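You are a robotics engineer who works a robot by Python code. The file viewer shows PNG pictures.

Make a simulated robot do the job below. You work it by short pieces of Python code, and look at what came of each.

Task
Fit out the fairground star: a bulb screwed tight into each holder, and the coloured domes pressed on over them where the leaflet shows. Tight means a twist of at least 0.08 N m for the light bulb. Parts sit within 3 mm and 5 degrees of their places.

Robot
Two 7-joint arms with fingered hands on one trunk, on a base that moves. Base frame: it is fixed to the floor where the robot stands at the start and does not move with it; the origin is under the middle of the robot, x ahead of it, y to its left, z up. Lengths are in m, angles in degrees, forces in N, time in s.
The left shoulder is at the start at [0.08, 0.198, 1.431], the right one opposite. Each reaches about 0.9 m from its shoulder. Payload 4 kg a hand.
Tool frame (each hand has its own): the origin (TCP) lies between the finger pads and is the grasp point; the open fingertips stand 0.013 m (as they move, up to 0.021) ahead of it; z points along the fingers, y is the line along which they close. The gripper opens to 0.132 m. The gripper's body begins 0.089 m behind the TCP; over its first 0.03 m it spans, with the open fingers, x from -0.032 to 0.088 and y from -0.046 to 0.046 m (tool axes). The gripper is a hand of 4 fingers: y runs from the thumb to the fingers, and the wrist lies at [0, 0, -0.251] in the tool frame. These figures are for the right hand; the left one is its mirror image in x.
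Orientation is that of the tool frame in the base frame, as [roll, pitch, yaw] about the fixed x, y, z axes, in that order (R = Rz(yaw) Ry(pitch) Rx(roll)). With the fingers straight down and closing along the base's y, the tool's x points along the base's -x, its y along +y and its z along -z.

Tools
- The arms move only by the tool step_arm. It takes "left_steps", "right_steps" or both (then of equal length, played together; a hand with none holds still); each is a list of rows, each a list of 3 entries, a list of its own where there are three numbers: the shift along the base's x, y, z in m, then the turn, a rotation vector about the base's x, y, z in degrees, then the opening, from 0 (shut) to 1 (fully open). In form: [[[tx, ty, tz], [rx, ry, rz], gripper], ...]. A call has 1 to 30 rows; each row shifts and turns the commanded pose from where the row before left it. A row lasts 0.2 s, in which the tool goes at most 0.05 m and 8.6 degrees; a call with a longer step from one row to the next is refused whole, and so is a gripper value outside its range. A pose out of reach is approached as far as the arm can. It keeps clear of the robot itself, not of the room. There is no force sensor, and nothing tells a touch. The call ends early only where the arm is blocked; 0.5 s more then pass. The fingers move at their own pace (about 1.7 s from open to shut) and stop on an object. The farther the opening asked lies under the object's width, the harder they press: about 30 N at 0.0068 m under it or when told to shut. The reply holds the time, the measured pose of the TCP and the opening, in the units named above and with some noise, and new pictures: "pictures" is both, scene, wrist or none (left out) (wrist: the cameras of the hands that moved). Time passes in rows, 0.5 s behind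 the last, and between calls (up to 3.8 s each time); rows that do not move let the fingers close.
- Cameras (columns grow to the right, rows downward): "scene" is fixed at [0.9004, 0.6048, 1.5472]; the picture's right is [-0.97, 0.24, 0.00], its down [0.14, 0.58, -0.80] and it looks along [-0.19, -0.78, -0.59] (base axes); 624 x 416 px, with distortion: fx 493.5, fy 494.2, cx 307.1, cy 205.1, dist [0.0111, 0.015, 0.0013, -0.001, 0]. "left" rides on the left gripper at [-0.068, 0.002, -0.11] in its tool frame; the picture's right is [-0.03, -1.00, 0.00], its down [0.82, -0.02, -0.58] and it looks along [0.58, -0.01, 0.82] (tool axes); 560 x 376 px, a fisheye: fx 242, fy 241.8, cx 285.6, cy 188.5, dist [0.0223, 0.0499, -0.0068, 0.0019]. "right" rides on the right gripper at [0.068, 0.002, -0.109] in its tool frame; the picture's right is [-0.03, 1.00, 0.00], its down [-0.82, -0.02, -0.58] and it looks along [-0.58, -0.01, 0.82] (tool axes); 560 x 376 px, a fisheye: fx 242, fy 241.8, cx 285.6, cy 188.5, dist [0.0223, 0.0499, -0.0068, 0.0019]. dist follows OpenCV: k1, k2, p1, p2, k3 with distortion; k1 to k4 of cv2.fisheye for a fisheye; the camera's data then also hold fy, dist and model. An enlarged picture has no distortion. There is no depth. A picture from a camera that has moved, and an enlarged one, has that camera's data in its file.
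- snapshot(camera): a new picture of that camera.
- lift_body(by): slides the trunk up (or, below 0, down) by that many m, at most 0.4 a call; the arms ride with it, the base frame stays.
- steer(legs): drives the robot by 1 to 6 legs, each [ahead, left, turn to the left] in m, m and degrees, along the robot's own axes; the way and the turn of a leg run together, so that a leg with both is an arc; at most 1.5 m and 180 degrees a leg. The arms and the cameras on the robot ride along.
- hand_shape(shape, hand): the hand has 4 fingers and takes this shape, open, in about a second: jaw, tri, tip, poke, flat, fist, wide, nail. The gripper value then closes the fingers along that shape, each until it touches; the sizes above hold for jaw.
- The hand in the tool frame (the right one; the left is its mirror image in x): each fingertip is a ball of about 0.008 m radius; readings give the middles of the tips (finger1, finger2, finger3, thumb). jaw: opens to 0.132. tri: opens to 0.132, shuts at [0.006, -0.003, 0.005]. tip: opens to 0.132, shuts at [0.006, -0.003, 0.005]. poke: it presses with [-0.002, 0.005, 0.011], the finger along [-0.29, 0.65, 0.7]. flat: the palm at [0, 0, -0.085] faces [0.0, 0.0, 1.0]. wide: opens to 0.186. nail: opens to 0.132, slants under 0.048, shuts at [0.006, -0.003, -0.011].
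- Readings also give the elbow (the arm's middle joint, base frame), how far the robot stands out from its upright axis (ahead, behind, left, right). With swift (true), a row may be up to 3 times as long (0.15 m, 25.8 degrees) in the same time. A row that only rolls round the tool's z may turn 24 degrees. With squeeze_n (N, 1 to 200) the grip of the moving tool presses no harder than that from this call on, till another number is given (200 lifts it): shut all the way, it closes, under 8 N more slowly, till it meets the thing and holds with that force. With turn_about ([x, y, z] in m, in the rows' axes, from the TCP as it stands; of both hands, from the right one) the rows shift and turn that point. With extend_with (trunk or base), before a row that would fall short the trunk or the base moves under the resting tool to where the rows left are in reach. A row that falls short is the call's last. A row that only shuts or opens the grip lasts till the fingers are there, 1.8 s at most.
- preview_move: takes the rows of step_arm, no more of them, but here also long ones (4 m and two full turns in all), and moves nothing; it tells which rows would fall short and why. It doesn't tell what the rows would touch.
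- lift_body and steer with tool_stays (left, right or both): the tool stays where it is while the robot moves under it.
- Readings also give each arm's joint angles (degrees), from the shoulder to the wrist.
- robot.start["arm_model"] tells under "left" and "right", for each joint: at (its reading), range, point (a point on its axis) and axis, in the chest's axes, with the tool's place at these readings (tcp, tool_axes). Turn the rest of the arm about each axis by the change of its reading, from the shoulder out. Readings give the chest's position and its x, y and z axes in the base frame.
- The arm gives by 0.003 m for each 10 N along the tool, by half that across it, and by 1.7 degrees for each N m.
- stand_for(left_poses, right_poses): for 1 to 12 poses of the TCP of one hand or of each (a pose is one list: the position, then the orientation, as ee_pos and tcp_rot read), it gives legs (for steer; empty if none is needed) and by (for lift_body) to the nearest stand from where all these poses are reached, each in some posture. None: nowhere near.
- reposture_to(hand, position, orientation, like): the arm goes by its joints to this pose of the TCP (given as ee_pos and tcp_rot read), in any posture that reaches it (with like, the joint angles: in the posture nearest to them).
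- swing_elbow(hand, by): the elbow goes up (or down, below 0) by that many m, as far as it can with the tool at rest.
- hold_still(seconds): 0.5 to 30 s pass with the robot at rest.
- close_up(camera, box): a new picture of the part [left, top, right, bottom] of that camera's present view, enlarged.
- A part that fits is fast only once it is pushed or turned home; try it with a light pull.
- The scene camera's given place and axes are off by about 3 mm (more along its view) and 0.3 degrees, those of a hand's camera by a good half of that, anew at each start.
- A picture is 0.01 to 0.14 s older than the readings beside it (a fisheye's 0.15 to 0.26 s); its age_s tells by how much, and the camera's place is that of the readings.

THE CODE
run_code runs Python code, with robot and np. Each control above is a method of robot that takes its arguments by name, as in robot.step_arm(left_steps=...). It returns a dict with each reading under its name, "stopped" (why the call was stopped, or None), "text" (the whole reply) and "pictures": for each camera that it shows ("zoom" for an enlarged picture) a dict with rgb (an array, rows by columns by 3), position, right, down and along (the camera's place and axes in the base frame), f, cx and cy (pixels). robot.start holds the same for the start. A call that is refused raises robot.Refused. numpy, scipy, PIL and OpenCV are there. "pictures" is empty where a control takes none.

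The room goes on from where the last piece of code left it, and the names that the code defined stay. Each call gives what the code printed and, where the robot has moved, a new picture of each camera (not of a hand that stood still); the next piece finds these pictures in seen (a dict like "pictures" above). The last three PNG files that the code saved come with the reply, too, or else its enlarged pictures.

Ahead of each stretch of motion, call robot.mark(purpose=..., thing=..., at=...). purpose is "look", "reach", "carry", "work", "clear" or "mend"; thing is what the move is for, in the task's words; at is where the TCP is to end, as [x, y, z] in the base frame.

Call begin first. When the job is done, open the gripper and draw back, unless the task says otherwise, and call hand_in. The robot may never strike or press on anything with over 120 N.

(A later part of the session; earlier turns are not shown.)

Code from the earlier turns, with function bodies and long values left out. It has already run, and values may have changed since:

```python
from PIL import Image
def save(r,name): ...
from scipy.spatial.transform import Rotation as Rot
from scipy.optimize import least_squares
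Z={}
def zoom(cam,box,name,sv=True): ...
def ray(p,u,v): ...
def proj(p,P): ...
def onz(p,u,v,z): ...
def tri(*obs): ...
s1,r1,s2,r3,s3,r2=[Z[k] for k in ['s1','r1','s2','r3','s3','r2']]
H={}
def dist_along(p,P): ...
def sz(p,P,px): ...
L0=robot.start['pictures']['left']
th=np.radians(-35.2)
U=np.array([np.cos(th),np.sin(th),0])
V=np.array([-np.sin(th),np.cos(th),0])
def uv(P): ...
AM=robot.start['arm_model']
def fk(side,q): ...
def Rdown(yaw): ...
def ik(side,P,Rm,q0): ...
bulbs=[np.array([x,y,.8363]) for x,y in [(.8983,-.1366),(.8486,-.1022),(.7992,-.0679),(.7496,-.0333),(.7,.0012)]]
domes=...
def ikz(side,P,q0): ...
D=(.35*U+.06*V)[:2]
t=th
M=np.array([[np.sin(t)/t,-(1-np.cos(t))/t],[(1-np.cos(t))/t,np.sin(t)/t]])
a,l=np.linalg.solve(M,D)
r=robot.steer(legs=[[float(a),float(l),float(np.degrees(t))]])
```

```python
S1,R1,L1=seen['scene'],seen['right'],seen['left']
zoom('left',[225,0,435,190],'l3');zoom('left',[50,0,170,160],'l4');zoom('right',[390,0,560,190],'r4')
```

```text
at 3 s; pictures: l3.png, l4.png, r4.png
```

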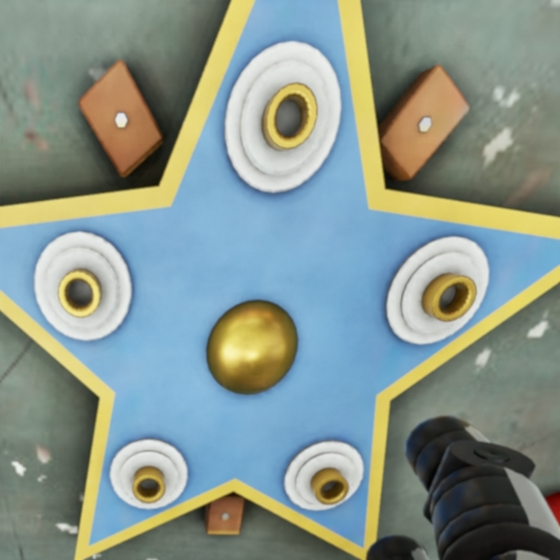

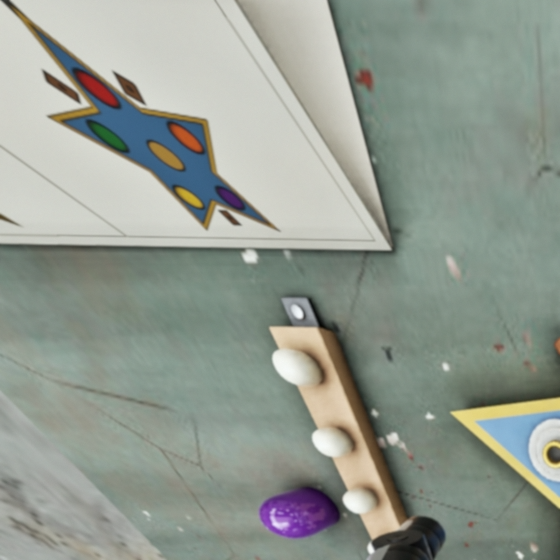

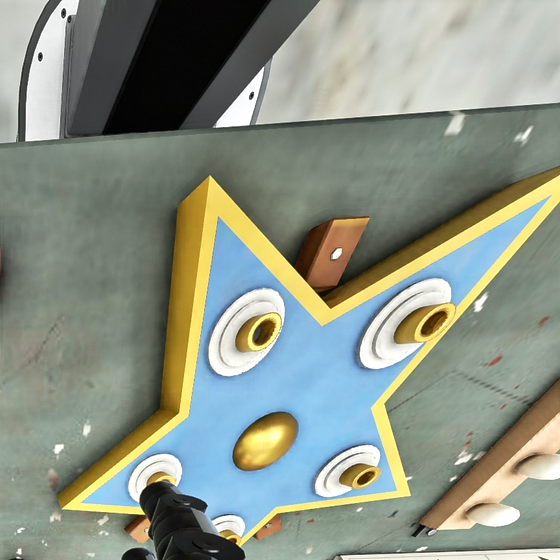

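```python
l3,l4,r4=Z['l3'],Z['l4'],Z['r4']
pl={'red':(292,116),'orange':(455,297),'purple':(332,487),'yellow':(149,486),'green':(79,293)}
pr={'purple':(265,331),'yellow':(438,322),'green':(368,478)}
ps={'red':(87,102),'orange':(310,25),'purple':(527.5,115),'yellow':(448,269),'green':(151.5,259)}
for n in pl:
    print(n,H[n].round(4),'L',onz(l3,*pl[n],.8623).round(4),'R',onz(r4,*pr[n],.8623).round(4) if n in pr else '', 'L+S',tri((l3,*pl[n]),(s1,*ps[n]))[0].round(4), 'L+R',tri((l3,*pl[n]),(r4,*pr[n]))[0].round(4) if n in pr else '')
for px in [(297,367),(332,441),(359,500)]: print(onz(l4,*px,.8363).round(4))
print(l3['position'],l3['right'],l3['down'],l3['along'])
```

```text
red [ 0.712  -0.4236  0.8624] L [ 0.7159 -0.424   0.8623] R  L+S [ 0.7142 -0.4233  0.8639] L+R 
orange [ 0.5871 -0.4683  0.8623] L [ 0.5911 -0.4686  0.8623] R  L+S [ 0.5885 -0.4694  0.8609] L+R 
purple [ 0.5076 -0.3626  0.863 ] L [ 0.5121 -0.3632  0.8623] R [ 0.5107 -0.3632  0.8623] L+S [ 0.5084 -0.3635  0.8606] L+R [ 0.5112 -0.363   0.8615]
yellow [ 0.583  -0.2548  0.862 ] L [ 0.5869 -0.254   0.8623] R [ 0.5866 -0.2533  0.8623] L+S [ 0.5846 -0.2536  0.8617] L+R [ 0.5866 -0.2537  0.8623]
green [ 0.7094 -0.2926  0.862 ] L [ 0.7134 -0.2915  0.8623] R [ 0.7128 -0.2915  0.8623] L+S [ 0.7117 -0.2914  0.8634] L+R [ 0.7133 -0.2913  0.8619]
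[ 0.9019 -0.1352  0.8363]
[ 0.8526 -0.1008  0.8363]
[ 0.8031 -0.065   0.8363]
[ 0.7289 -0.3509  1.1667] [-0.5607 -0.828  -0.0015] [-0.6742  0.4555  0.5813] [-0.4807  0.327  -0.8136]
at 3 s; pictures: none, as the robot has not moved
```

```python
HL={n:onz(l3,*pl[n],.8623) for n in pl}
B=[np.array([.9019,-.1352,.8363])+i*np.array([-.0495,.0350,0]) for i in range(5)]
robot.mark(purpose='reach',thing='bulb',at=list(B[0]))
r=robot.hand_shape(shape='tri',hand='left');print(r['text']);last=r
zoom('scene',[255,40,375,160],'a')
```

```text
t: 4.0
left_ee_pos: [0.6702, -0.3105, 1.0573]
left_tcp_rot: [180.0, -0.1, 144.6]
left_width: 0.132
left_shape: tri
left_fingertips: [[-0.0185, 0.0746, 0.0048], [0.0182, 0.0734, 0.0047], [0.0185, -0.0744, 0.0047], [-0.0182, -0.0744, 0.0058]]
left_joint angles: [-22.0, -39.8, 83.5, 72.8, 111.0, 158.2, -137.0]
left_elbow: [0.5159, -0.0661, 1.2052]
right_ee_pos: [0.4606, -0.5882, 1.028]
right_tcp_rot: [-180.0, 0.0, 144.6]
right_width: 0.132
right_shape: jaw
right_fingertips: [[0.018, 0.0746, 0.0049], [-0.0179, 0.0736, 0.0052], [-0.0173, -0.0742, 0.005], [0.0176, -0.074, 0.0052]]
right_joint angles: [14.1, -38.0, 68.1, 87.4, 107.8, 161.7, 3.8]
right_elbow: [0.273, -0.3692, 1.1707]
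trunk travel left (down, up): [-0.84, 0.0]
robot x, y, heading: [0.3151, -0.1492, -35.5]
stands out: [0.476, 0.275, 0.31, 0.353]
chest position: [0.3165, -0.1544, 1.43]
chest axes: [[0.8143, -0.5805, -0.0011], [0.5805, 0.8143, 0.0003], [0.0007, -0.0009, 1.0]]
at 4 s; pictures: scene, a.png
```

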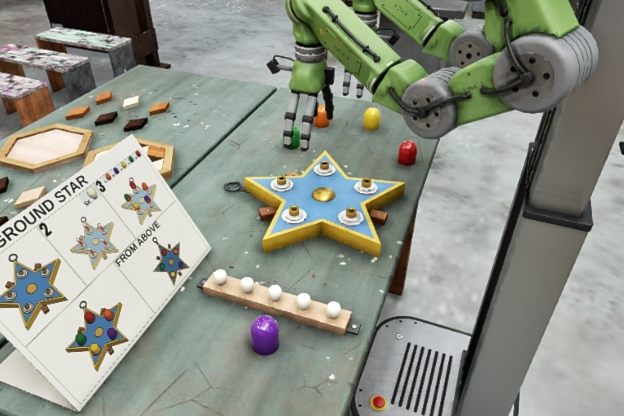

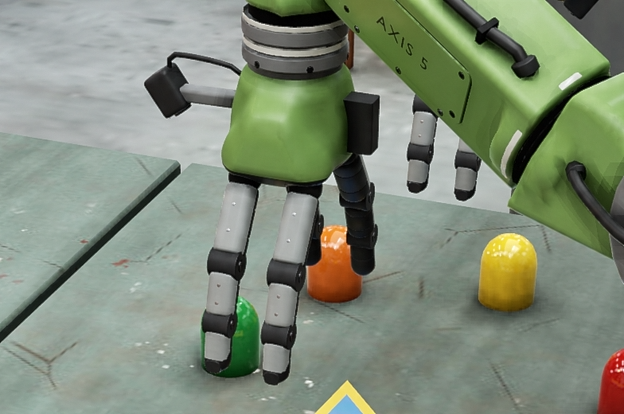

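```python
def Rm(rpy): return Rot.from_euler('xyz',rpy,degrees=True).as_matrix()
CMD={s:{'p':np.array(last[s+'_ee_pos']),'yaw':144.6,'g':1.0} for s in ('left','right')}
def brief(r,s='left'):
    print('t',r['t'],'stopped',r['stopped'],s,'pos',r[s+'_ee_pos'],'cmd',CMD[s]['p'].round(4),round(CMD[s]['yaw'],1),'rot',r[s+'_tcp_rot'],'w',r[s+'_width'],'\n  q',r[s+'_joint angles'],'\n  tips',r[s+'_fingertips'])
def plan(s,wps,vmax=.04,wmax=8.4,n=None,st=None):
    """wps: list of (pos,yaw,grip); rows along straight legs"""
    c=dict(st or CMD[s]);rows=[]
    for w in wps:
        p,y,g=w[:3];p=np.array(p,float)
        k=w[3] if len(w)>3 else 1
        k=int(max(k,np.ceil(np.linalg.norm(p-c['p'])/vmax-1e-9),np.ceil(abs(y-c['yaw'])/wmax-1e-9)))
        for i in range(k):
            rows.append([[float(x) for x in (p-c['p'])/k],[0,0,float((y-c['yaw'])/k)],float(c['g']+(g-c['g'])*(i+1)/k)])
        c={'p':p,'yaw':y,'g':g}
    return rows,c
LOG=[]
def go(s,wps,pictures='both',vmax=.04,wmax=8.4,quiet=False,**kw):
    global last
    rows,c=plan(s,wps,vmax,wmax)
    for i in range(0,len(rows),30):
        r=robot.step_arm(**{s+'_steps':rows[i:i+30]},pictures=pictures if i+30>=len(rows) else 'none',**kw)
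        last=r;LOG.append(r)
        if r['stopped']: print('STOPPED',r['text']);break
    CMD[s]=c
    if not quiet: brief(r,s)
    return r
YB=144.6+180
rows,c=plan('left',[([.86,-.16,.96],YB-35,.45),(B[0]+[0,0,.065],YB,.36)])
print(len(rows));print(robot.preview_move(left_steps=rows)['text'])
```

```text
23
every row is in reach
left fingertips at the last pose, as now bent (base frame): [[0.843, -0.184, 0.896], [0.873, -0.205, 0.896], [0.958, -0.084, 0.896], [0.929, -0.063, 0.896]]
at 4 s; pictures: scene
```

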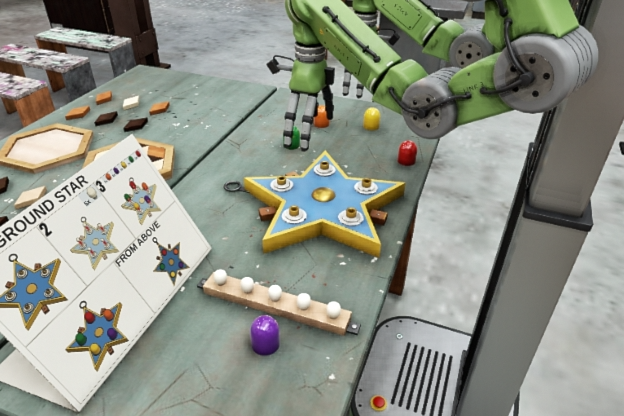

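```python
r=go('left',[([.86,-.16,.96],YB-35,.45),(B[0]+[0,0,.065],YB,.36)])
zoom('left',[180,90,390,300],'a');zoom('scene',[160,190,310,320],'b')
```

```text
t 9.7 stopped None left pos [0.9008, -0.1339, 0.8997] cmd [ 0.9019 -0.1352  0.9013] 324.6 rot [179.9, -0.1, -35.2] w 0.0489 
  q [22.2, 1.7, 23.1, 76.7, 135.2, 126.7, 23.2] 
  tips [[-0.0177, 0.032, 0.0051], [0.0187, 0.0316, 0.0053], [0.0183, -0.0319, 0.0052], [-0.0186, -0.0324, 0.0047]]
at 10 s; pictures: scene, left, a.png, b.png
```

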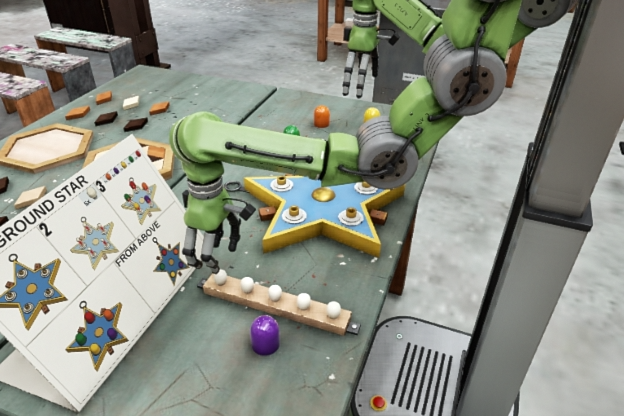

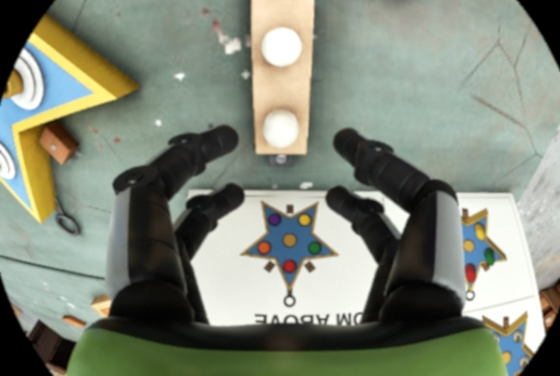

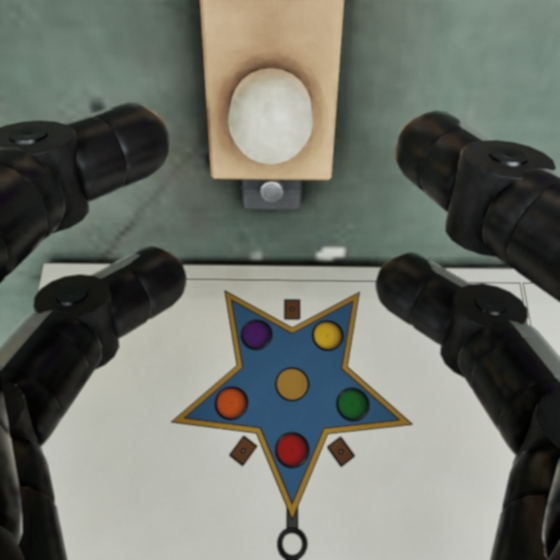

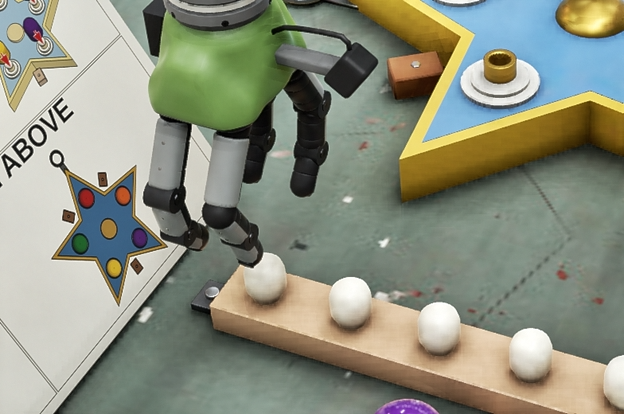

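```python
L2=seen['left']
p=zoom('left',[250,95,314,159],'l5');q=zoom('left',[250,15,314,79],'l6');
zoom('scene',[200,258,260,298],'s8')
```

```text
at 10 s; pictures: l5.png, l6.png, s8.png
```

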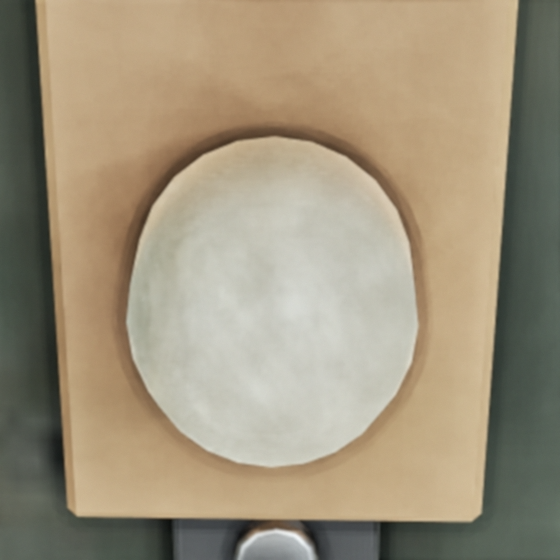

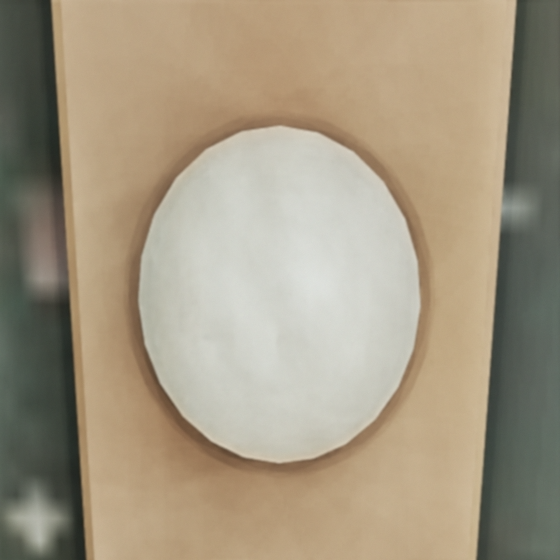

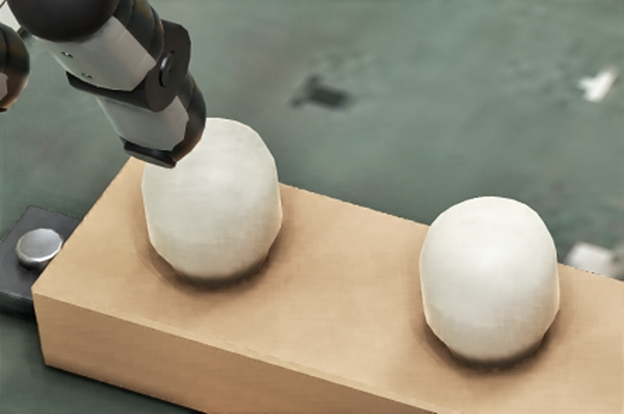

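```python
l5,l6=Z['l5'],Z['l6']
P1=onz(l5,272,301,.8363);P2=onz(l6,280,294,.8363)
print(P1,P2,sz(l5,P1,288),sz(l6,P2,280),np.linalg.norm(P1-P2))
print(tri((l5,272,301),(s2,92,120)),tri((l6,280,294),(l4,332,441)),tri((l5,272,301),(l4,297,367)))
def toolT(r,s='left'): return np.array(r[s+'_ee_pos']),Rm(r[s+'_tcp_rot'])
from PIL import ImageDraw
def camtool(p,r,s='left'):
    t,R=toolT(r,s)
    return R.T@(p['position']-t),R.T@p['right'],R.T@p['down'],R.T@p['along']
print(camtool(l5,last))
def overlay(p,pts,name,rad=None,col=(255,0,0)):
    im=Image.fromarray(p['rgb']).convert('RGB');d=ImageDraw.Draw(im)
    for P in pts:
        u,v=proj(p,P)[0];d.line([u-4,v,u+4,v],fill=col);d.line([u,v-4,u,v+4],fill=col)
        if rad:
            w=P-p['position'];w/=np.linalg.norm(w);a=np.cross(w,[0.3,0.5,0.8]);a/=np.linalg.norm(a);b=np.cross(w,a)
            c=proj(p,[P+rad*(a*np.cos(x)+b*np.sin(x)) for x in np.linspace(0,2*np.pi,40)])
            d.line([tuple(x) for x in c],fill=col)
    im.save(name)
p=zoom('left',[195,95,380,255],'l7',False)
t,R=toolT(last)
overlay(p,[t+R@np.array(x) for x in last['left_fingertips']],'a.png',.008)
```

```text
[ 0.89645525 -0.13515295  0.8363    ] [ 0.84645468 -0.10029832  0.8363    ] 0.02653061715305594 0.02679907134561018 0.060950000787740426
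(array([ 0.897256  , -0.13534071,  0.83773749]), [np.float64(0.001262345736487613), np.float64(0.00126234573648777)]) (array([ 0.84907866, -0.10142574,  0.83856288]), [np.float64(0.002923644293993644), np.float64(0.0029236442939934706)]) (array([ 0.8987665 , -0.13572522,  0.83710971]), [np.float64(0.002514790602467908), np.float64(0.0025147906024677487)])
(array([-0.06958567,  0.00120041, -0.11081969]), array([-2.21395910e-02, -9.99752065e-01,  5.16467736e-04]), array([ 0.81702011, -0.01842259, -0.57650794]), array([ 0.57623688, -0.01229702,  0.81708675]))
at 10 s; pictures: a.png
```

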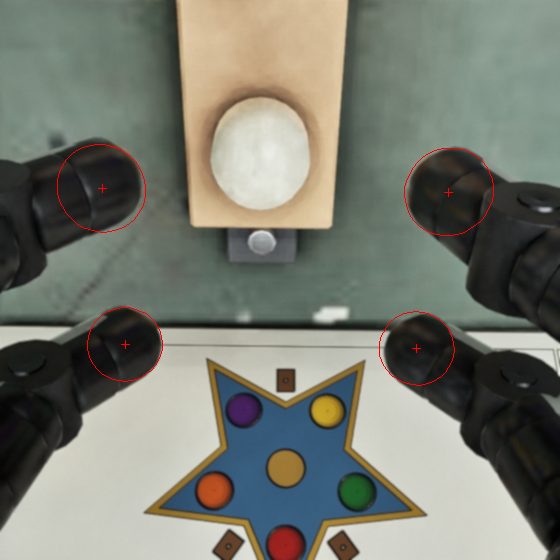

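```python
for k in ('l5','l6','l7'): print(Z[k]['position'],Z[k]['along'],Z[k]['age_s'])
print(L2['position'],L2['along'])
for i in range(4):
    r=robot.snapshot(camera='left');p=r['pictures']['left'];print(p['position'],p['along'],r.get('left_ee_pos'),r.get('t'))
print(r['text'])
for p,rr in ((L0,robot.start),(L2,LOG[-1])): print(np.round(camtool(p,rr),4))
```

```text
[ 0.8432 -0.0945  1.0104] [ 0.4783 -0.3241 -0.8161] 0.213
[ 0.8432 -0.0945  1.0104] [ 0.4783 -0.3241 -0.8161] 0.213
[ 0.8432 -0.0945  1.0104] [ 0.4783 -0.3241 -0.8161] 0.213
[ 0.8432 -0.0945  1.0104] [ 0.4783 -0.3241 -0.8161]
[ 0.8432 -0.0945  1.0104] [ 0.4783 -0.3241 -0.8161] None None
[ 0.8432 -0.0945  1.0104] [ 0.4783 -0.3241 -0.8161] None None
[ 0.8432 -0.0945  1.0104] [ 0.4783 -0.3241 -0.8161] None None
[ 0.8432 -0.0945  1.0104] [ 0.4783 -0.3241 -0.8161] None None
taken
[[-0.0688  0.0013 -0.1114]
 [-0.0277 -0.9997  0.0022]
 [ 0.8178 -0.024  -0.575 ]
 [ 0.5748 -0.0141  0.8181]]
[[-6.960e-02  1.200e-03 -1.108e-01]
 [-2.210e-02 -9.998e-01  5.000e-04]
 [ 8.170e-01 -1.840e-02 -5.765e-01]
 [ 5.762e-01 -1.230e-02  8.171e-01]]
at 10 s; pictures: none, as the robot has not moved
```

```python
def ortho(r,d,a):
    M=np.array([r,d,a],float).T;u_,_,vt=np.linalg.svd(M);return u_@vt
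CAM={'left':(np.array([-.0689,.0014,-.111]),ortho([-.025,-1,.001],[.8174,-.021,-.576],[.5755,-.013,.8176]))}
def cmdcam(p,s='left',c=None):
    """picture with its camera placed by the commanded pose"""
    c=c or CMD[s];R=Rdown(c['yaw']);t,Rc=CAM[s];q=dict(p)
    q['position']=c['p']+R@t;A=R@Rc;q['right'],q['down'],q['along']=A[:,0],A[:,1],A[:,2];return q
dz=.0013
print(onz(cmdcam(l5),272,301,.8363+dz),onz(cmdcam(l6),280,294,.8363+dz))
Pb=onz(cmdcam(l5),272,301,.8363+dz)-.0004*U
Pb2=onz(cmdcam(l6),280,294,.8363+dz)-.0004*U
ZG=.8415+dz
robot.mark(purpose='reach',thing='bulb',at=[Pb[0],Pb[1],ZG])
robot.hand_shape(shape='jaw',hand='left');CMD['left']['g']=1.0
r=go('left',[([Pb[0],Pb[1],.875],YB,.45,4),([Pb[0],Pb[1],ZG],YB,.2,3)])
zoom('left',[215,100,355,240],'a');zoom('scene',[185,245,260,300],'b')
```

```text
[ 0.89804061 -0.13682686  0.8376    ] [ 0.84795134 -0.10185327  0.8376    ]
t 12.5 stopped None left pos [0.8968, -0.1355, 0.8446] cmd [ 0.8977 -0.1366  0.8428] 324.6 rot [179.8, -0.1, -35.2] w 0.0312 
  q [21.9, 4.7, 15.5, 72.0, 143.4, 112.4, 31.5] 
  tips [[-0.0181, 0.0231, 0.0044], [0.018, 0.0222, 0.0066], [0.0177, -0.0226, 0.0052], [-0.0175, -0.026, 0.0039]]
at 13 s; pictures: scene, left, a.png, b.png
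```

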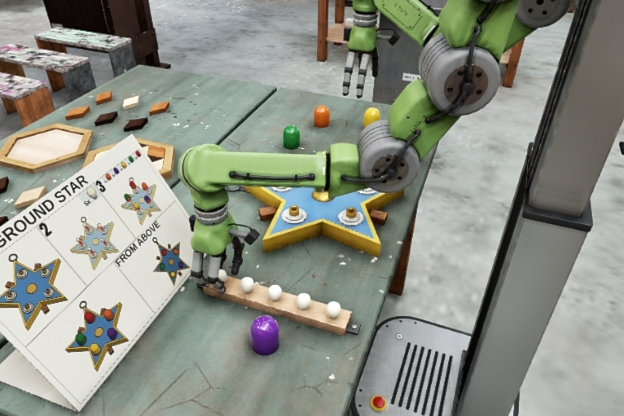

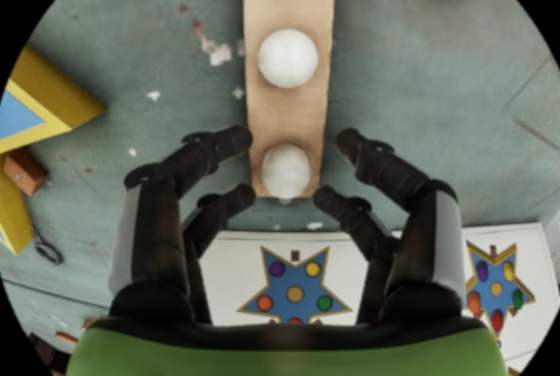

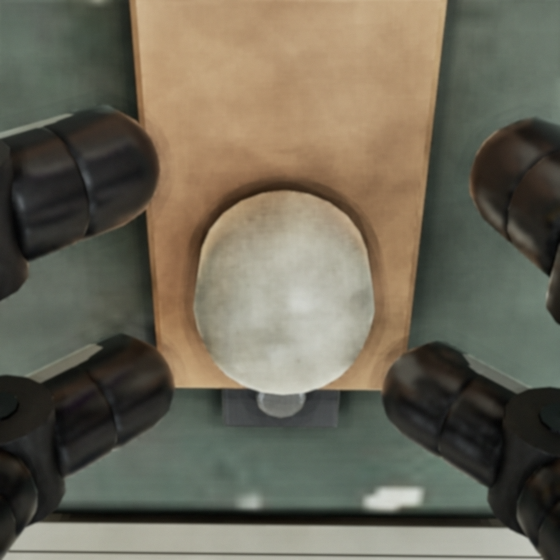

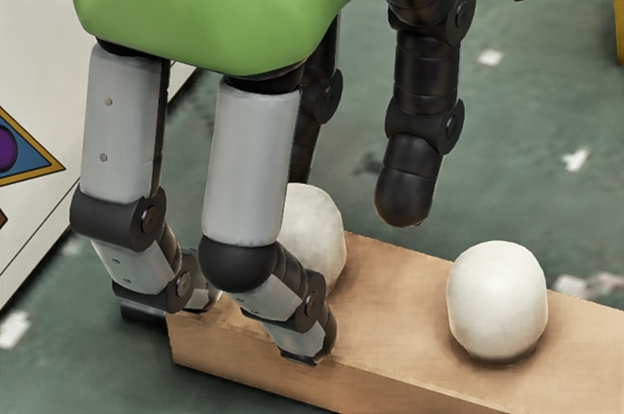

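```python
def toolcam(p,s='left'):
    t,Rc=CAM[s];q=dict(p);q['position']=t;q['right'],q['down'],q['along']=Rc[:,0],Rc[:,1],Rc[:,2];return q
p=zoom('left',[215,100,355,240],'l8',False);print(p['position'],p['along'],p['age_s'],Z['a']['position'])
tp=toolcam(p)
overlay(tp,[np.array(x) for x in last['left_fingertips']],'a.png',.008)
im=dict(tp);im['rgb']=np.array(Image.open('a.png'))
overlay(im,[np.array([0,0,.001]),np.array([0,0,.009])],'a.png',.013,col=(0,0,255))
```

```text
[ 0.8398 -0.0962  0.9532] [ 0.4771 -0.3239 -0.817 ] 0.193 [ 0.8398 -0.0962  0.9532]
at 13 s; pictures: a.png
```

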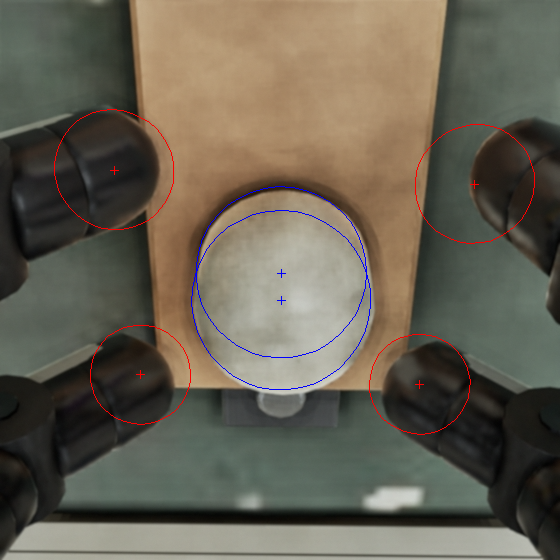

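```python
r=robot.step_arm(left_steps=[[[0,0,0],[0,0,0],0.0],[[0,0,0],[0,0,0],0.0]],squeeze_n=12,pictures='both');last=r;LOG.append(r);CMD['left']['g']=0.
brief(r);print(r['text'][-300:])
def chk(name='a'):
    p=zoom('left',[215,100,355,240],'chk',False);tp=toolcam(p)
    overlay(tp,[np.array(x) for x in last['left_fingertips']],name+'.png',.008)
    im=dict(tp);im['rgb']=np.array(Image.open(name+'.png'))
    overlay(im,[np.array([0,0,.001]),np.array([0,0,.009])],name+'.png',.013,col=(0,0,255))
chk();zoom('scene',[185,245,260,300],'b')
```

```text
t 14.2 stopped None left pos [0.8969, -0.1354, 0.8447] cmd [ 0.8977 -0.1366  0.8428] 324.6 rot [179.9, -0.1, -35.2] w 0.0 
  q [21.9, 4.6, 15.5, 72.0, 143.4, 112.4, 31.5] 
  tips [[-0.0177, 0.0046, 0.0048], [0.0174, 0.0049, 0.0069], [0.0182, -0.0057, 0.0061], [-0.0188, -0.0055, 0.0052]]
out the tool's z of: [200.0, -140.0]
trunk travel left (down, up): [-0.84, 0.0]
robot x, y, heading: [0.3151, -0.1492, -35.5]
stands out: [0.524, 0.275, 0.409, 0.353]
chest position: [0.3189, -0.1535, 1.4324]
chest axes: [[0.8143, -0.5805, -0.0016], [0.5805, 0.8143, -0.0003], [0.0015, -0.0007, 1.0]]
at 14 s; pictures: scene, left, a.png, b.png
```

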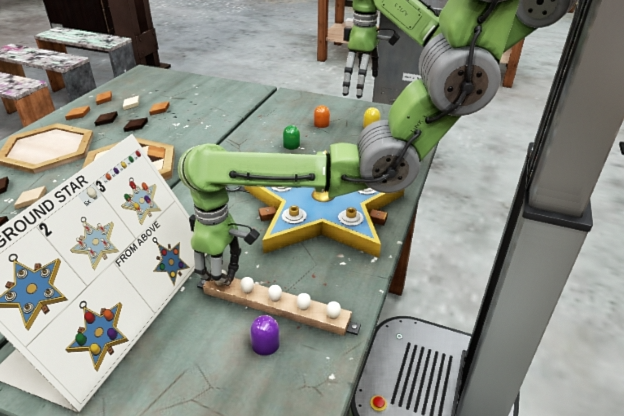

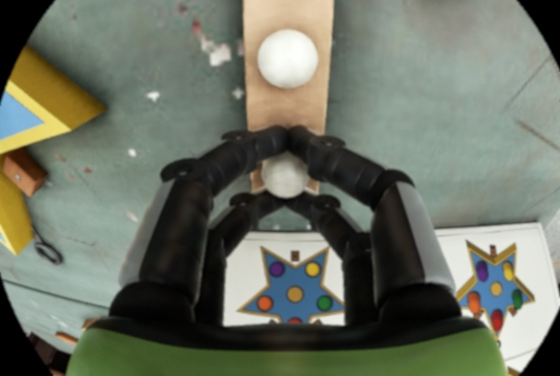

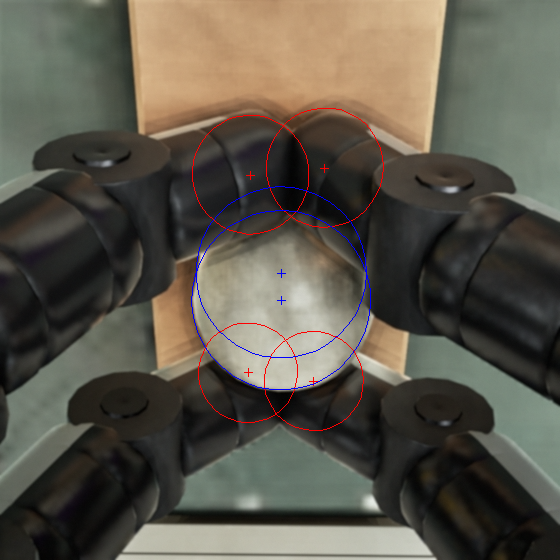

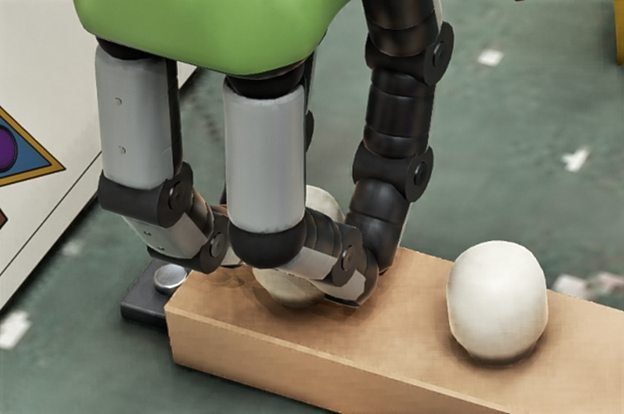

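```python
print(last['text'])
robot.mark(purpose='carry',thing='bulb',at=[*HL['red'][:2],.905])
r=go('left',[([Pb[0],Pb[1],ZG+.02],YB,0,3),([Pb[0],Pb[1],ZG+.06],YB,0,2)])
chk();zoom('scene',[175,225,265,290],'b')
```

```text
t: 14.2
left_ee_pos: [0.8969, -0.1354, 0.8447]
left_tcp_rot: [179.9, -0.1, -35.2]
left_width: 0.0
left_shape: jaw
left_fingertips: [[-0.0177, 0.0046, 0.0048], [0.0174, 0.0049, 0.0069], [0.0182, -0.0057, 0.0061], [-0.0188, -0.0055, 0.0052]]
left_joint angles: [21.9, 4.6, 15.5, 72.0, 143.4, 112.4, 31.5]
left_elbow: [0.598, -0.062, 1.1236]
right_ee_pos: [0.4624, -0.5887, 1.0276]
right_tcp_rot: [-180.0, 0.0, 144.6]
right_width: 0.132
right_shape: jaw
right_fingertips: [[0.018, 0.0746, 0.0049], [-0.0179, 0.0736, 0.0052], [-0.0173, -0.0742, 0.005], [0.0176, -0.074, 0.0052]]
right_joint angles: [14.1, -37.7, 67.1, 88.0, 108.2, 161.3, 4.1]
right_elbow: [0.2752, -0.3675, 1.1746]
left joints allow a turn about the tool's z of: [200.0, -140.0]
trunk travel left (down, up): [-0.84, 0.0]
robot x, y, heading: [0.3151, -0.1492, -35.5]
stands out: [0.524, 0.275, 0.409, 0.353]
chest position: [0.3189, -0.1535, 1.4324]
chest axes: [[0.8143, -0.5805, -0.0016], [0.5805, 0.8143, -0.0003], [0.0015, -0.0007, 1.0]]
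t 15.7 stopped None left pos [0.8963, -0.1354, 0.9038] cmd [ 0.8977 -0.1366  0.9028] 324.6 rot [179.9, -0.2, -35.2] w 0.0 
  q [21.9, 0.8, 23.6, 77.6, 134.8, 127.3, 23.0] 
  tips [[-0.0177, 0.0046, 0.0048], [0.0174, 0.0049, 0.0069], [0.0178, -0.0047, 0.0064], [-0.0188, -0.0055, 0.0052]]
at 16 s; pictures: scene, left, a.png, b.png
```

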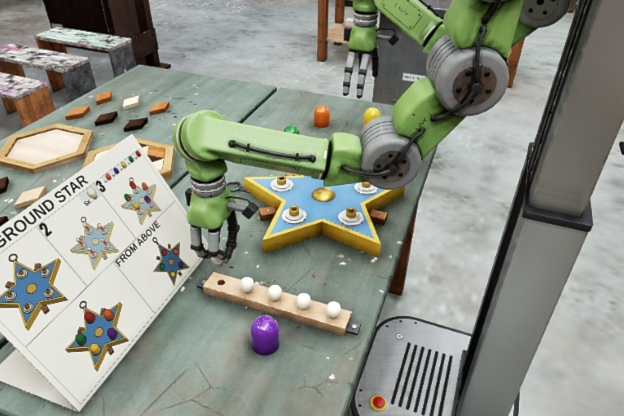

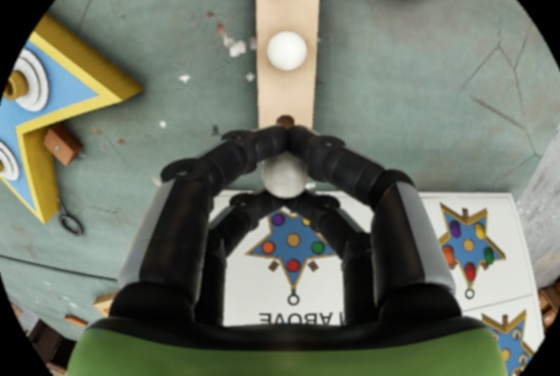

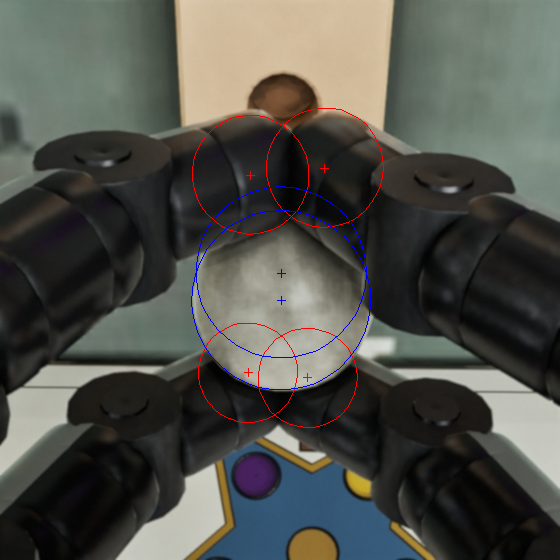

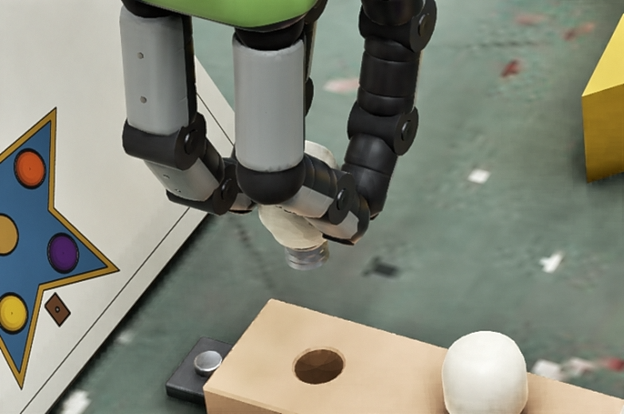

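```python
p=zoom('scene',[195,240,240,272],'s9')
t,R=toolT(last)
for z in (0,.01,.02,.03,.04): print(z,proj(p,t+R@[0,0,z]).round(1))
print(sz(p,t,1)*1000,'mm/px')
```

```text
0 [[314.2 153. ]]
0.01 [[321.1 202.5]]
0.02 [[328.  251.4]]
0.03 [[334.8 299.7]]
0.04 [[341.5 347.4]]
0.1499523517478152 mm/px
at 16 s; pictures: s9.png
```

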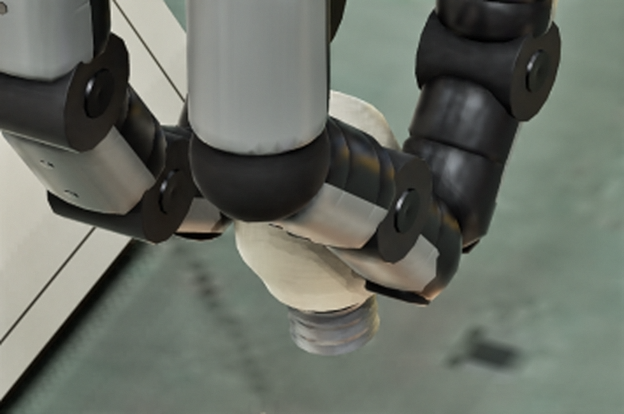

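```python
p=zoom('left',[268,103,304,139],'l9')
def chestT(r): return np.array(r['chest position']),np.array(r['chest axes']).T
def yaw_for(P,j7,s='left'):
    c,Rc=chestT(last);q,e,y0,el=ikz(s,Rc.T@(np.array(P)-c),np.array(last[s+'_joint angles']))
    return y0-35.5+360+j7,q.round(0),round(e,2)
for n in HL: print(n,HL[n].round(4),yaw_for(HL[n]+[0,0,.04],0),yaw_for(HL[n]+[0,0,.1],0))
print(yaw_for(CMD['left']['p'],23))
```

```text
red [ 0.7159 -0.424   0.8623] (np.float64(252.9146999619188), array([-25.,   8.,  21.,  71., 137., 124.]), np.float64(0.0)) (np.float64(263.29072346516114), array([-25.,   6.,  30.,  73., 126., 140.]), np.float64(0.0))
orange [ 0.5911 -0.4686  0.8623] (np.float64(235.8815495356849), array([-42.,   8.,  21.,  71., 136., 125.]), np.float64(0.0)) (np.float64(246.31335993680452), array([-42.,   5.,  30.,  74., 126., 140.]), np.float64(0.0))
purple [ 0.5121 -0.3632  0.8623] (np.float64(230.67820752257128), array([-52., -16.,  27.,  93., 132., 132.]), np.float64(0.0)) (np.float64(242.603727160367), array([-52., -21.,  41.,  93., 120., 148.]), np.float64(0.0))
yellow [ 0.5869 -0.254   0.8623] (np.float64(249.36964835361078), array([-32., -32.,  26., 109., 133., 130.]), np.float64(0.0)) (np.float64(261.69615516596366), array([-32., -38.,  39., 111., 121., 147.]), np.float64(0.0))
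green [ 0.7134 -0.2915  0.8623] (np.float64(268.41714089133245), array([-14., -15.,  27.,  92., 132., 131.]), np.float64(0.0)) (np.float64(280.2969252187369), array([-14., -20.,  41.,  91., 120., 148.]), np.float64(0.0))
(np.float64(324.46521675293695), array([ 22.,   1.,  23.,  77., 135., 127.]), np.float64(0.0))
at 16 s; pictures: l9.png
```

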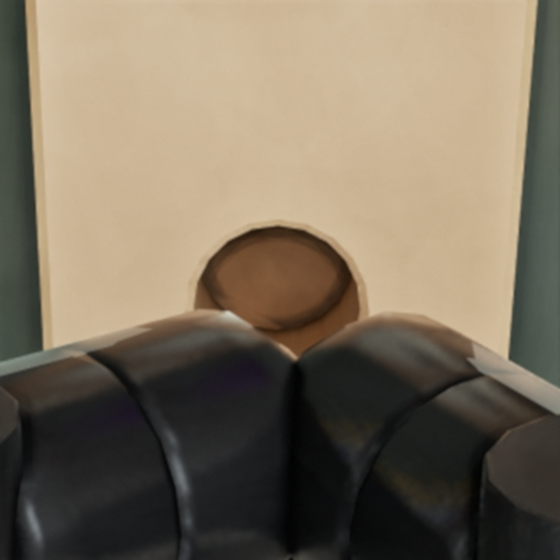

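```python
l9=Z['l9']
print('hole in tool',onz(toolcam(l9),278,309,.0846))
YG=268.4+160
Pg=HL['green']-.003*U
robot.mark(purpose='carry',thing='bulb',at=[Pg[0],Pg[1],.90])
r=go('left',[([.86,-.17,.945],YB+25,0),([Pg[0],Pg[1],.965],YG,0)])
zoom('left',[250,70,320,140],'l10')
```

```text
hole in tool [ 0.00163332 -0.00028375  0.0846    ]
t 19.3 stopped None left pos [0.7084, -0.2903, 0.9656] cmd [ 0.711  -0.2897  0.965 ] 428.4 rot [179.7, 0.2, 68.4] w 0.0 
  q [-14.3, -11.3, 23.8, 104.3, 111.1, 158.1, 139.1] 
  tips [[-0.0185, 0.0035, 0.0052], [0.0178, 0.006, 0.0049], [0.0178, -0.0047, 0.0064], [-0.0188, -0.0055, 0.0052]]
at 19 s; pictures: scene, left, l10.png
```

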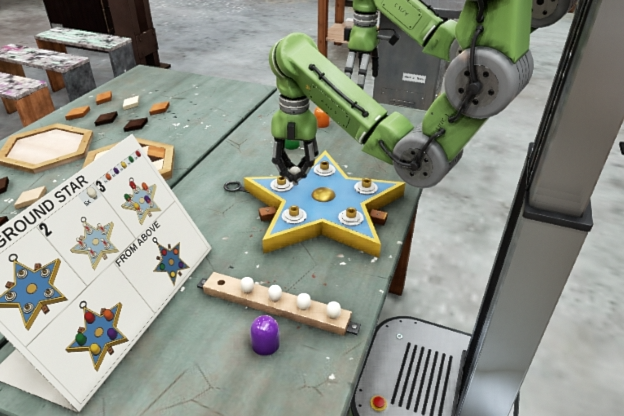

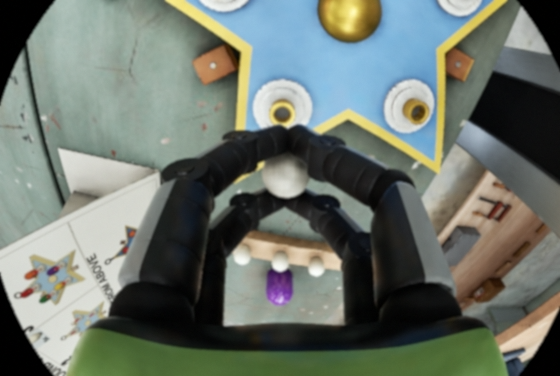

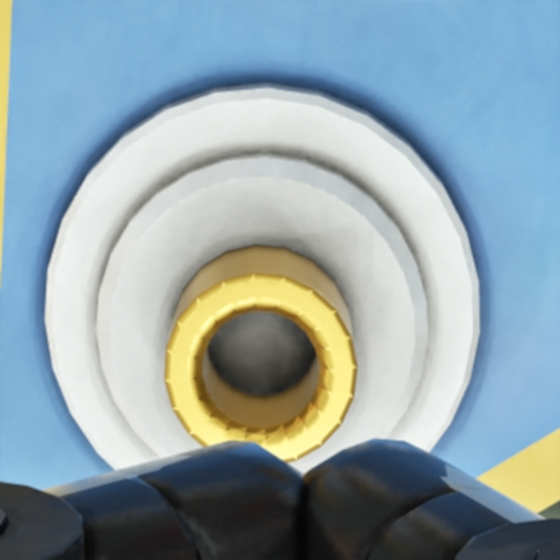

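```python
print(onz(toolcam(Z['l10']),260.5,371,.1033))
r=robot.hold_still(seconds=.5);last=r;brief(r)
zoom('left',[250,70,320,140],'l11')
zoom('scene',[262,160,342,228],'s10')
robot.snapshot(camera='right');zoom('right',[440,100,560,260],'r5')
```

```text
[-0.00035522  0.00299004  0.1033    ]
t 19.8 stopped None left pos [0.7085, -0.2901, 0.9658] cmd [ 0.711  -0.2897  0.965 ] 428.4 rot [179.7, 0.1, 68.3] w 0.0 
  q [-14.2, -11.4, 23.9, 104.2, 111.0, 158.2, 139.0] 
  tips [[-0.0185, 0.0035, 0.0052], [0.0178, 0.006, 0.0049], [0.0178, -0.0047, 0.0064], [-0.0188, -0.0055, 0.0052]]
at 20 s; pictures: scene, l11.png, s10.png, r5.png
```

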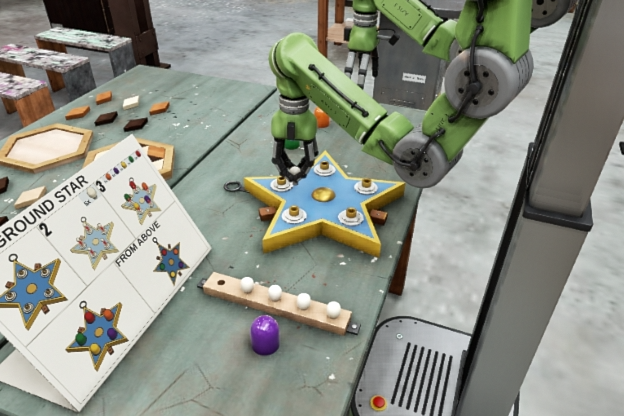

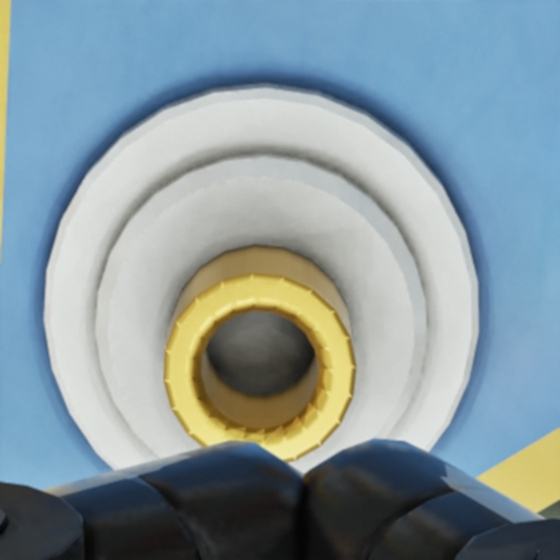

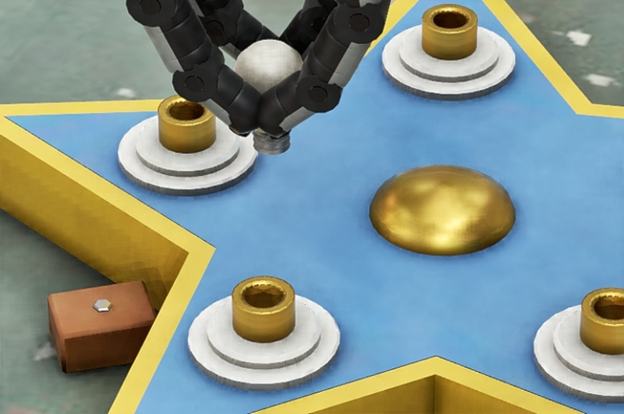

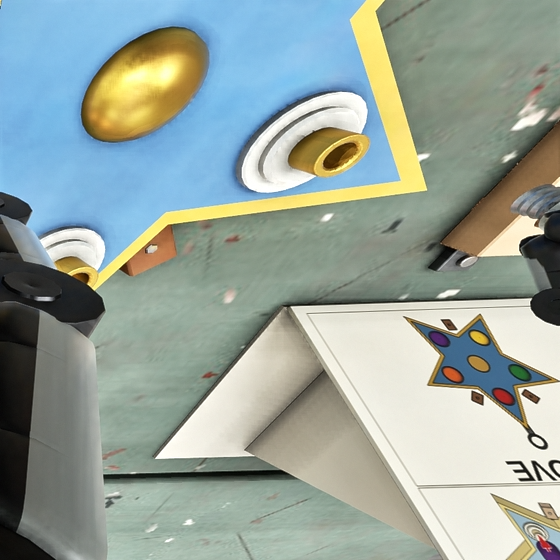

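```python
s10=Z['s10']
Hs=onz(s10,263.5,289,.8623);Bs=onz(s10,272,144.5,.9657-.0365);print('scene: holder-bulb',uv(Hs-Bs),(Hs-Bs).round(4))
t,R=toolT(last)
BIAS=np.array([.001,-.0002,0])
o=onz(toolcam(Z['l11']),259.7,371,.1035)-BIAS;d=R@o;print(o,d.round(4),uv(d))
Pg=CMD['left']['p']+[d[0],d[1],0]
r=go('left',[([Pg[0],Pg[1],.925],YG,0,2),([Pg[0],Pg[1],.906],YG,0,3)])
zoom('scene',[268,184,322,226],'s11');zoom('right',[490,100,560,170],'r6');zoom('left',[235,85,335,185],'l12')
```

```text
scene: holder-bulb [ 0.004  0.001 -0.067] [ 0.0039 -0.0019 -0.0669]
[-0.00128871  0.00329251  0.1035    ] [ 0.003  -0.0028 -0.1035] [ 0.004 -0.001 -0.103]
t 21.2 stopped None left pos [0.7119, -0.2916, 0.9078] cmd [ 0.714  -0.2925  0.906 ] 428.4 rot [180.0, -0.1, 68.3] w 0.0 
  q [-14.1, -5.4, 9.0, 104.0, 127.7, 137.7, 155.6] 
  tips [[-0.0185, 0.0035, 0.0052], [0.0178, 0.006, 0.0049], [0.0178, -0.0047, 0.0064], [-0.0188, -0.0055, 0.0052]]
at 21 s; pictures: scene, left, s11.png, r6.png, l12.png
```

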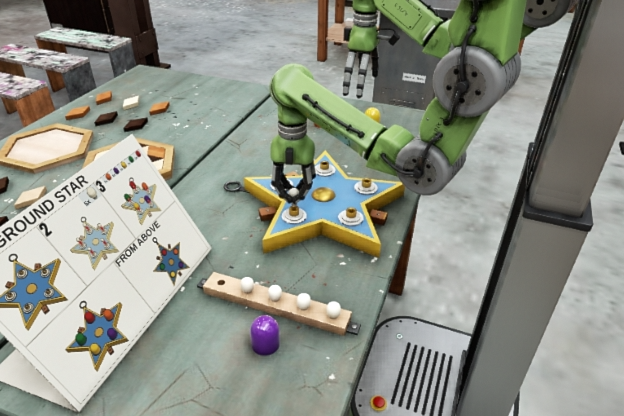

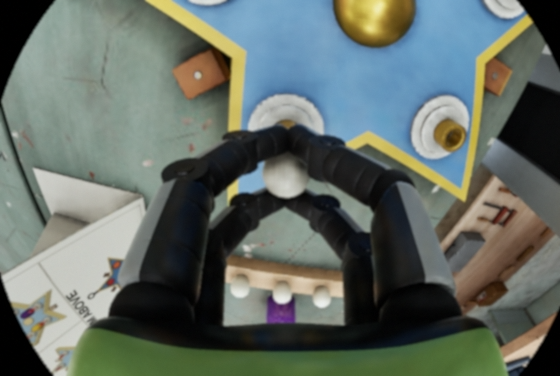

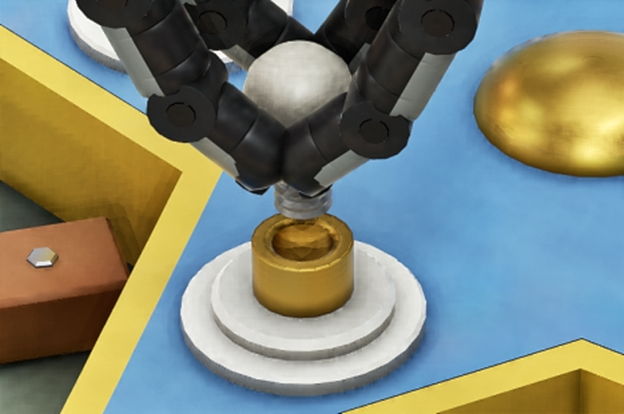

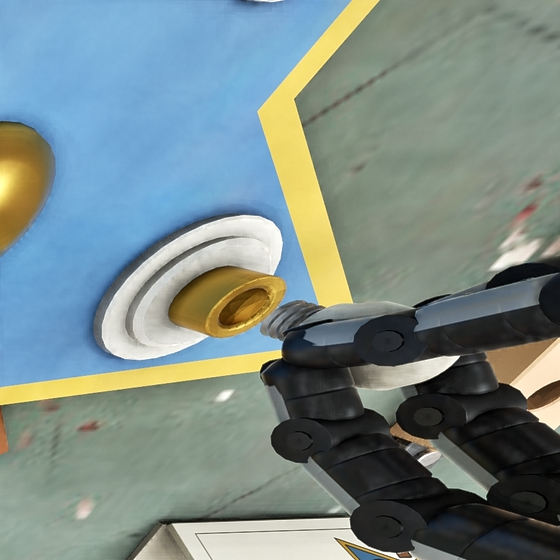

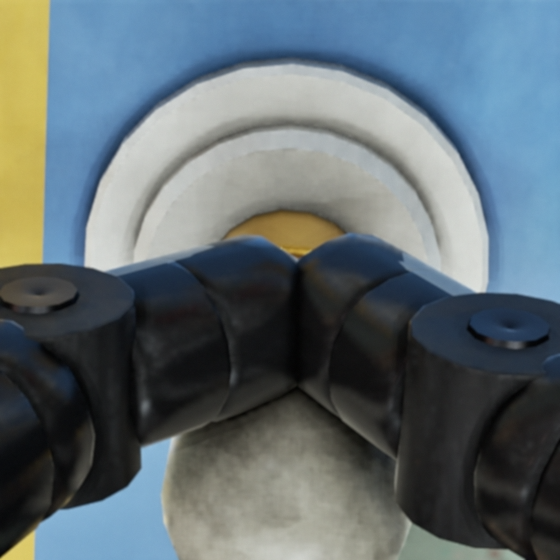

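```python
s11,r6=Z['s11'],Z['r6']
print(tri((s11,303,202),(r6,286,318))[0]-tri((s11,303,240),(r6,253,307))[0])
chk('c0')
r=go('left',[([Pg[0],Pg[1],.893],YG,0,5)])
zoom('scene',[268,184,322,226],'s12');zoom('right',[490,100,560,170],'r7');chk('c1')
```

```text
[-4.59312114e-05 -3.95055311e-04  1.09389403e-02]
t 22.7 stopped None left pos [0.7127, -0.292, 0.8936] cmd [ 0.714  -0.2925  0.893 ] 428.4 rot [180.0, -0.1, 68.3] w 0.0 
  q [-14.1, -4.9, 7.2, 103.0, 130.7, 133.3, 158.6] 
  tips [[-0.0185, 0.0035, 0.0052], [0.0178, 0.006, 0.0049], [0.0178, -0.0047, 0.0064], [-0.0188, -0.0055, 0.0052]]
at 23 s; pictures: scene, left, s12.png, r7.png, c1.png
```

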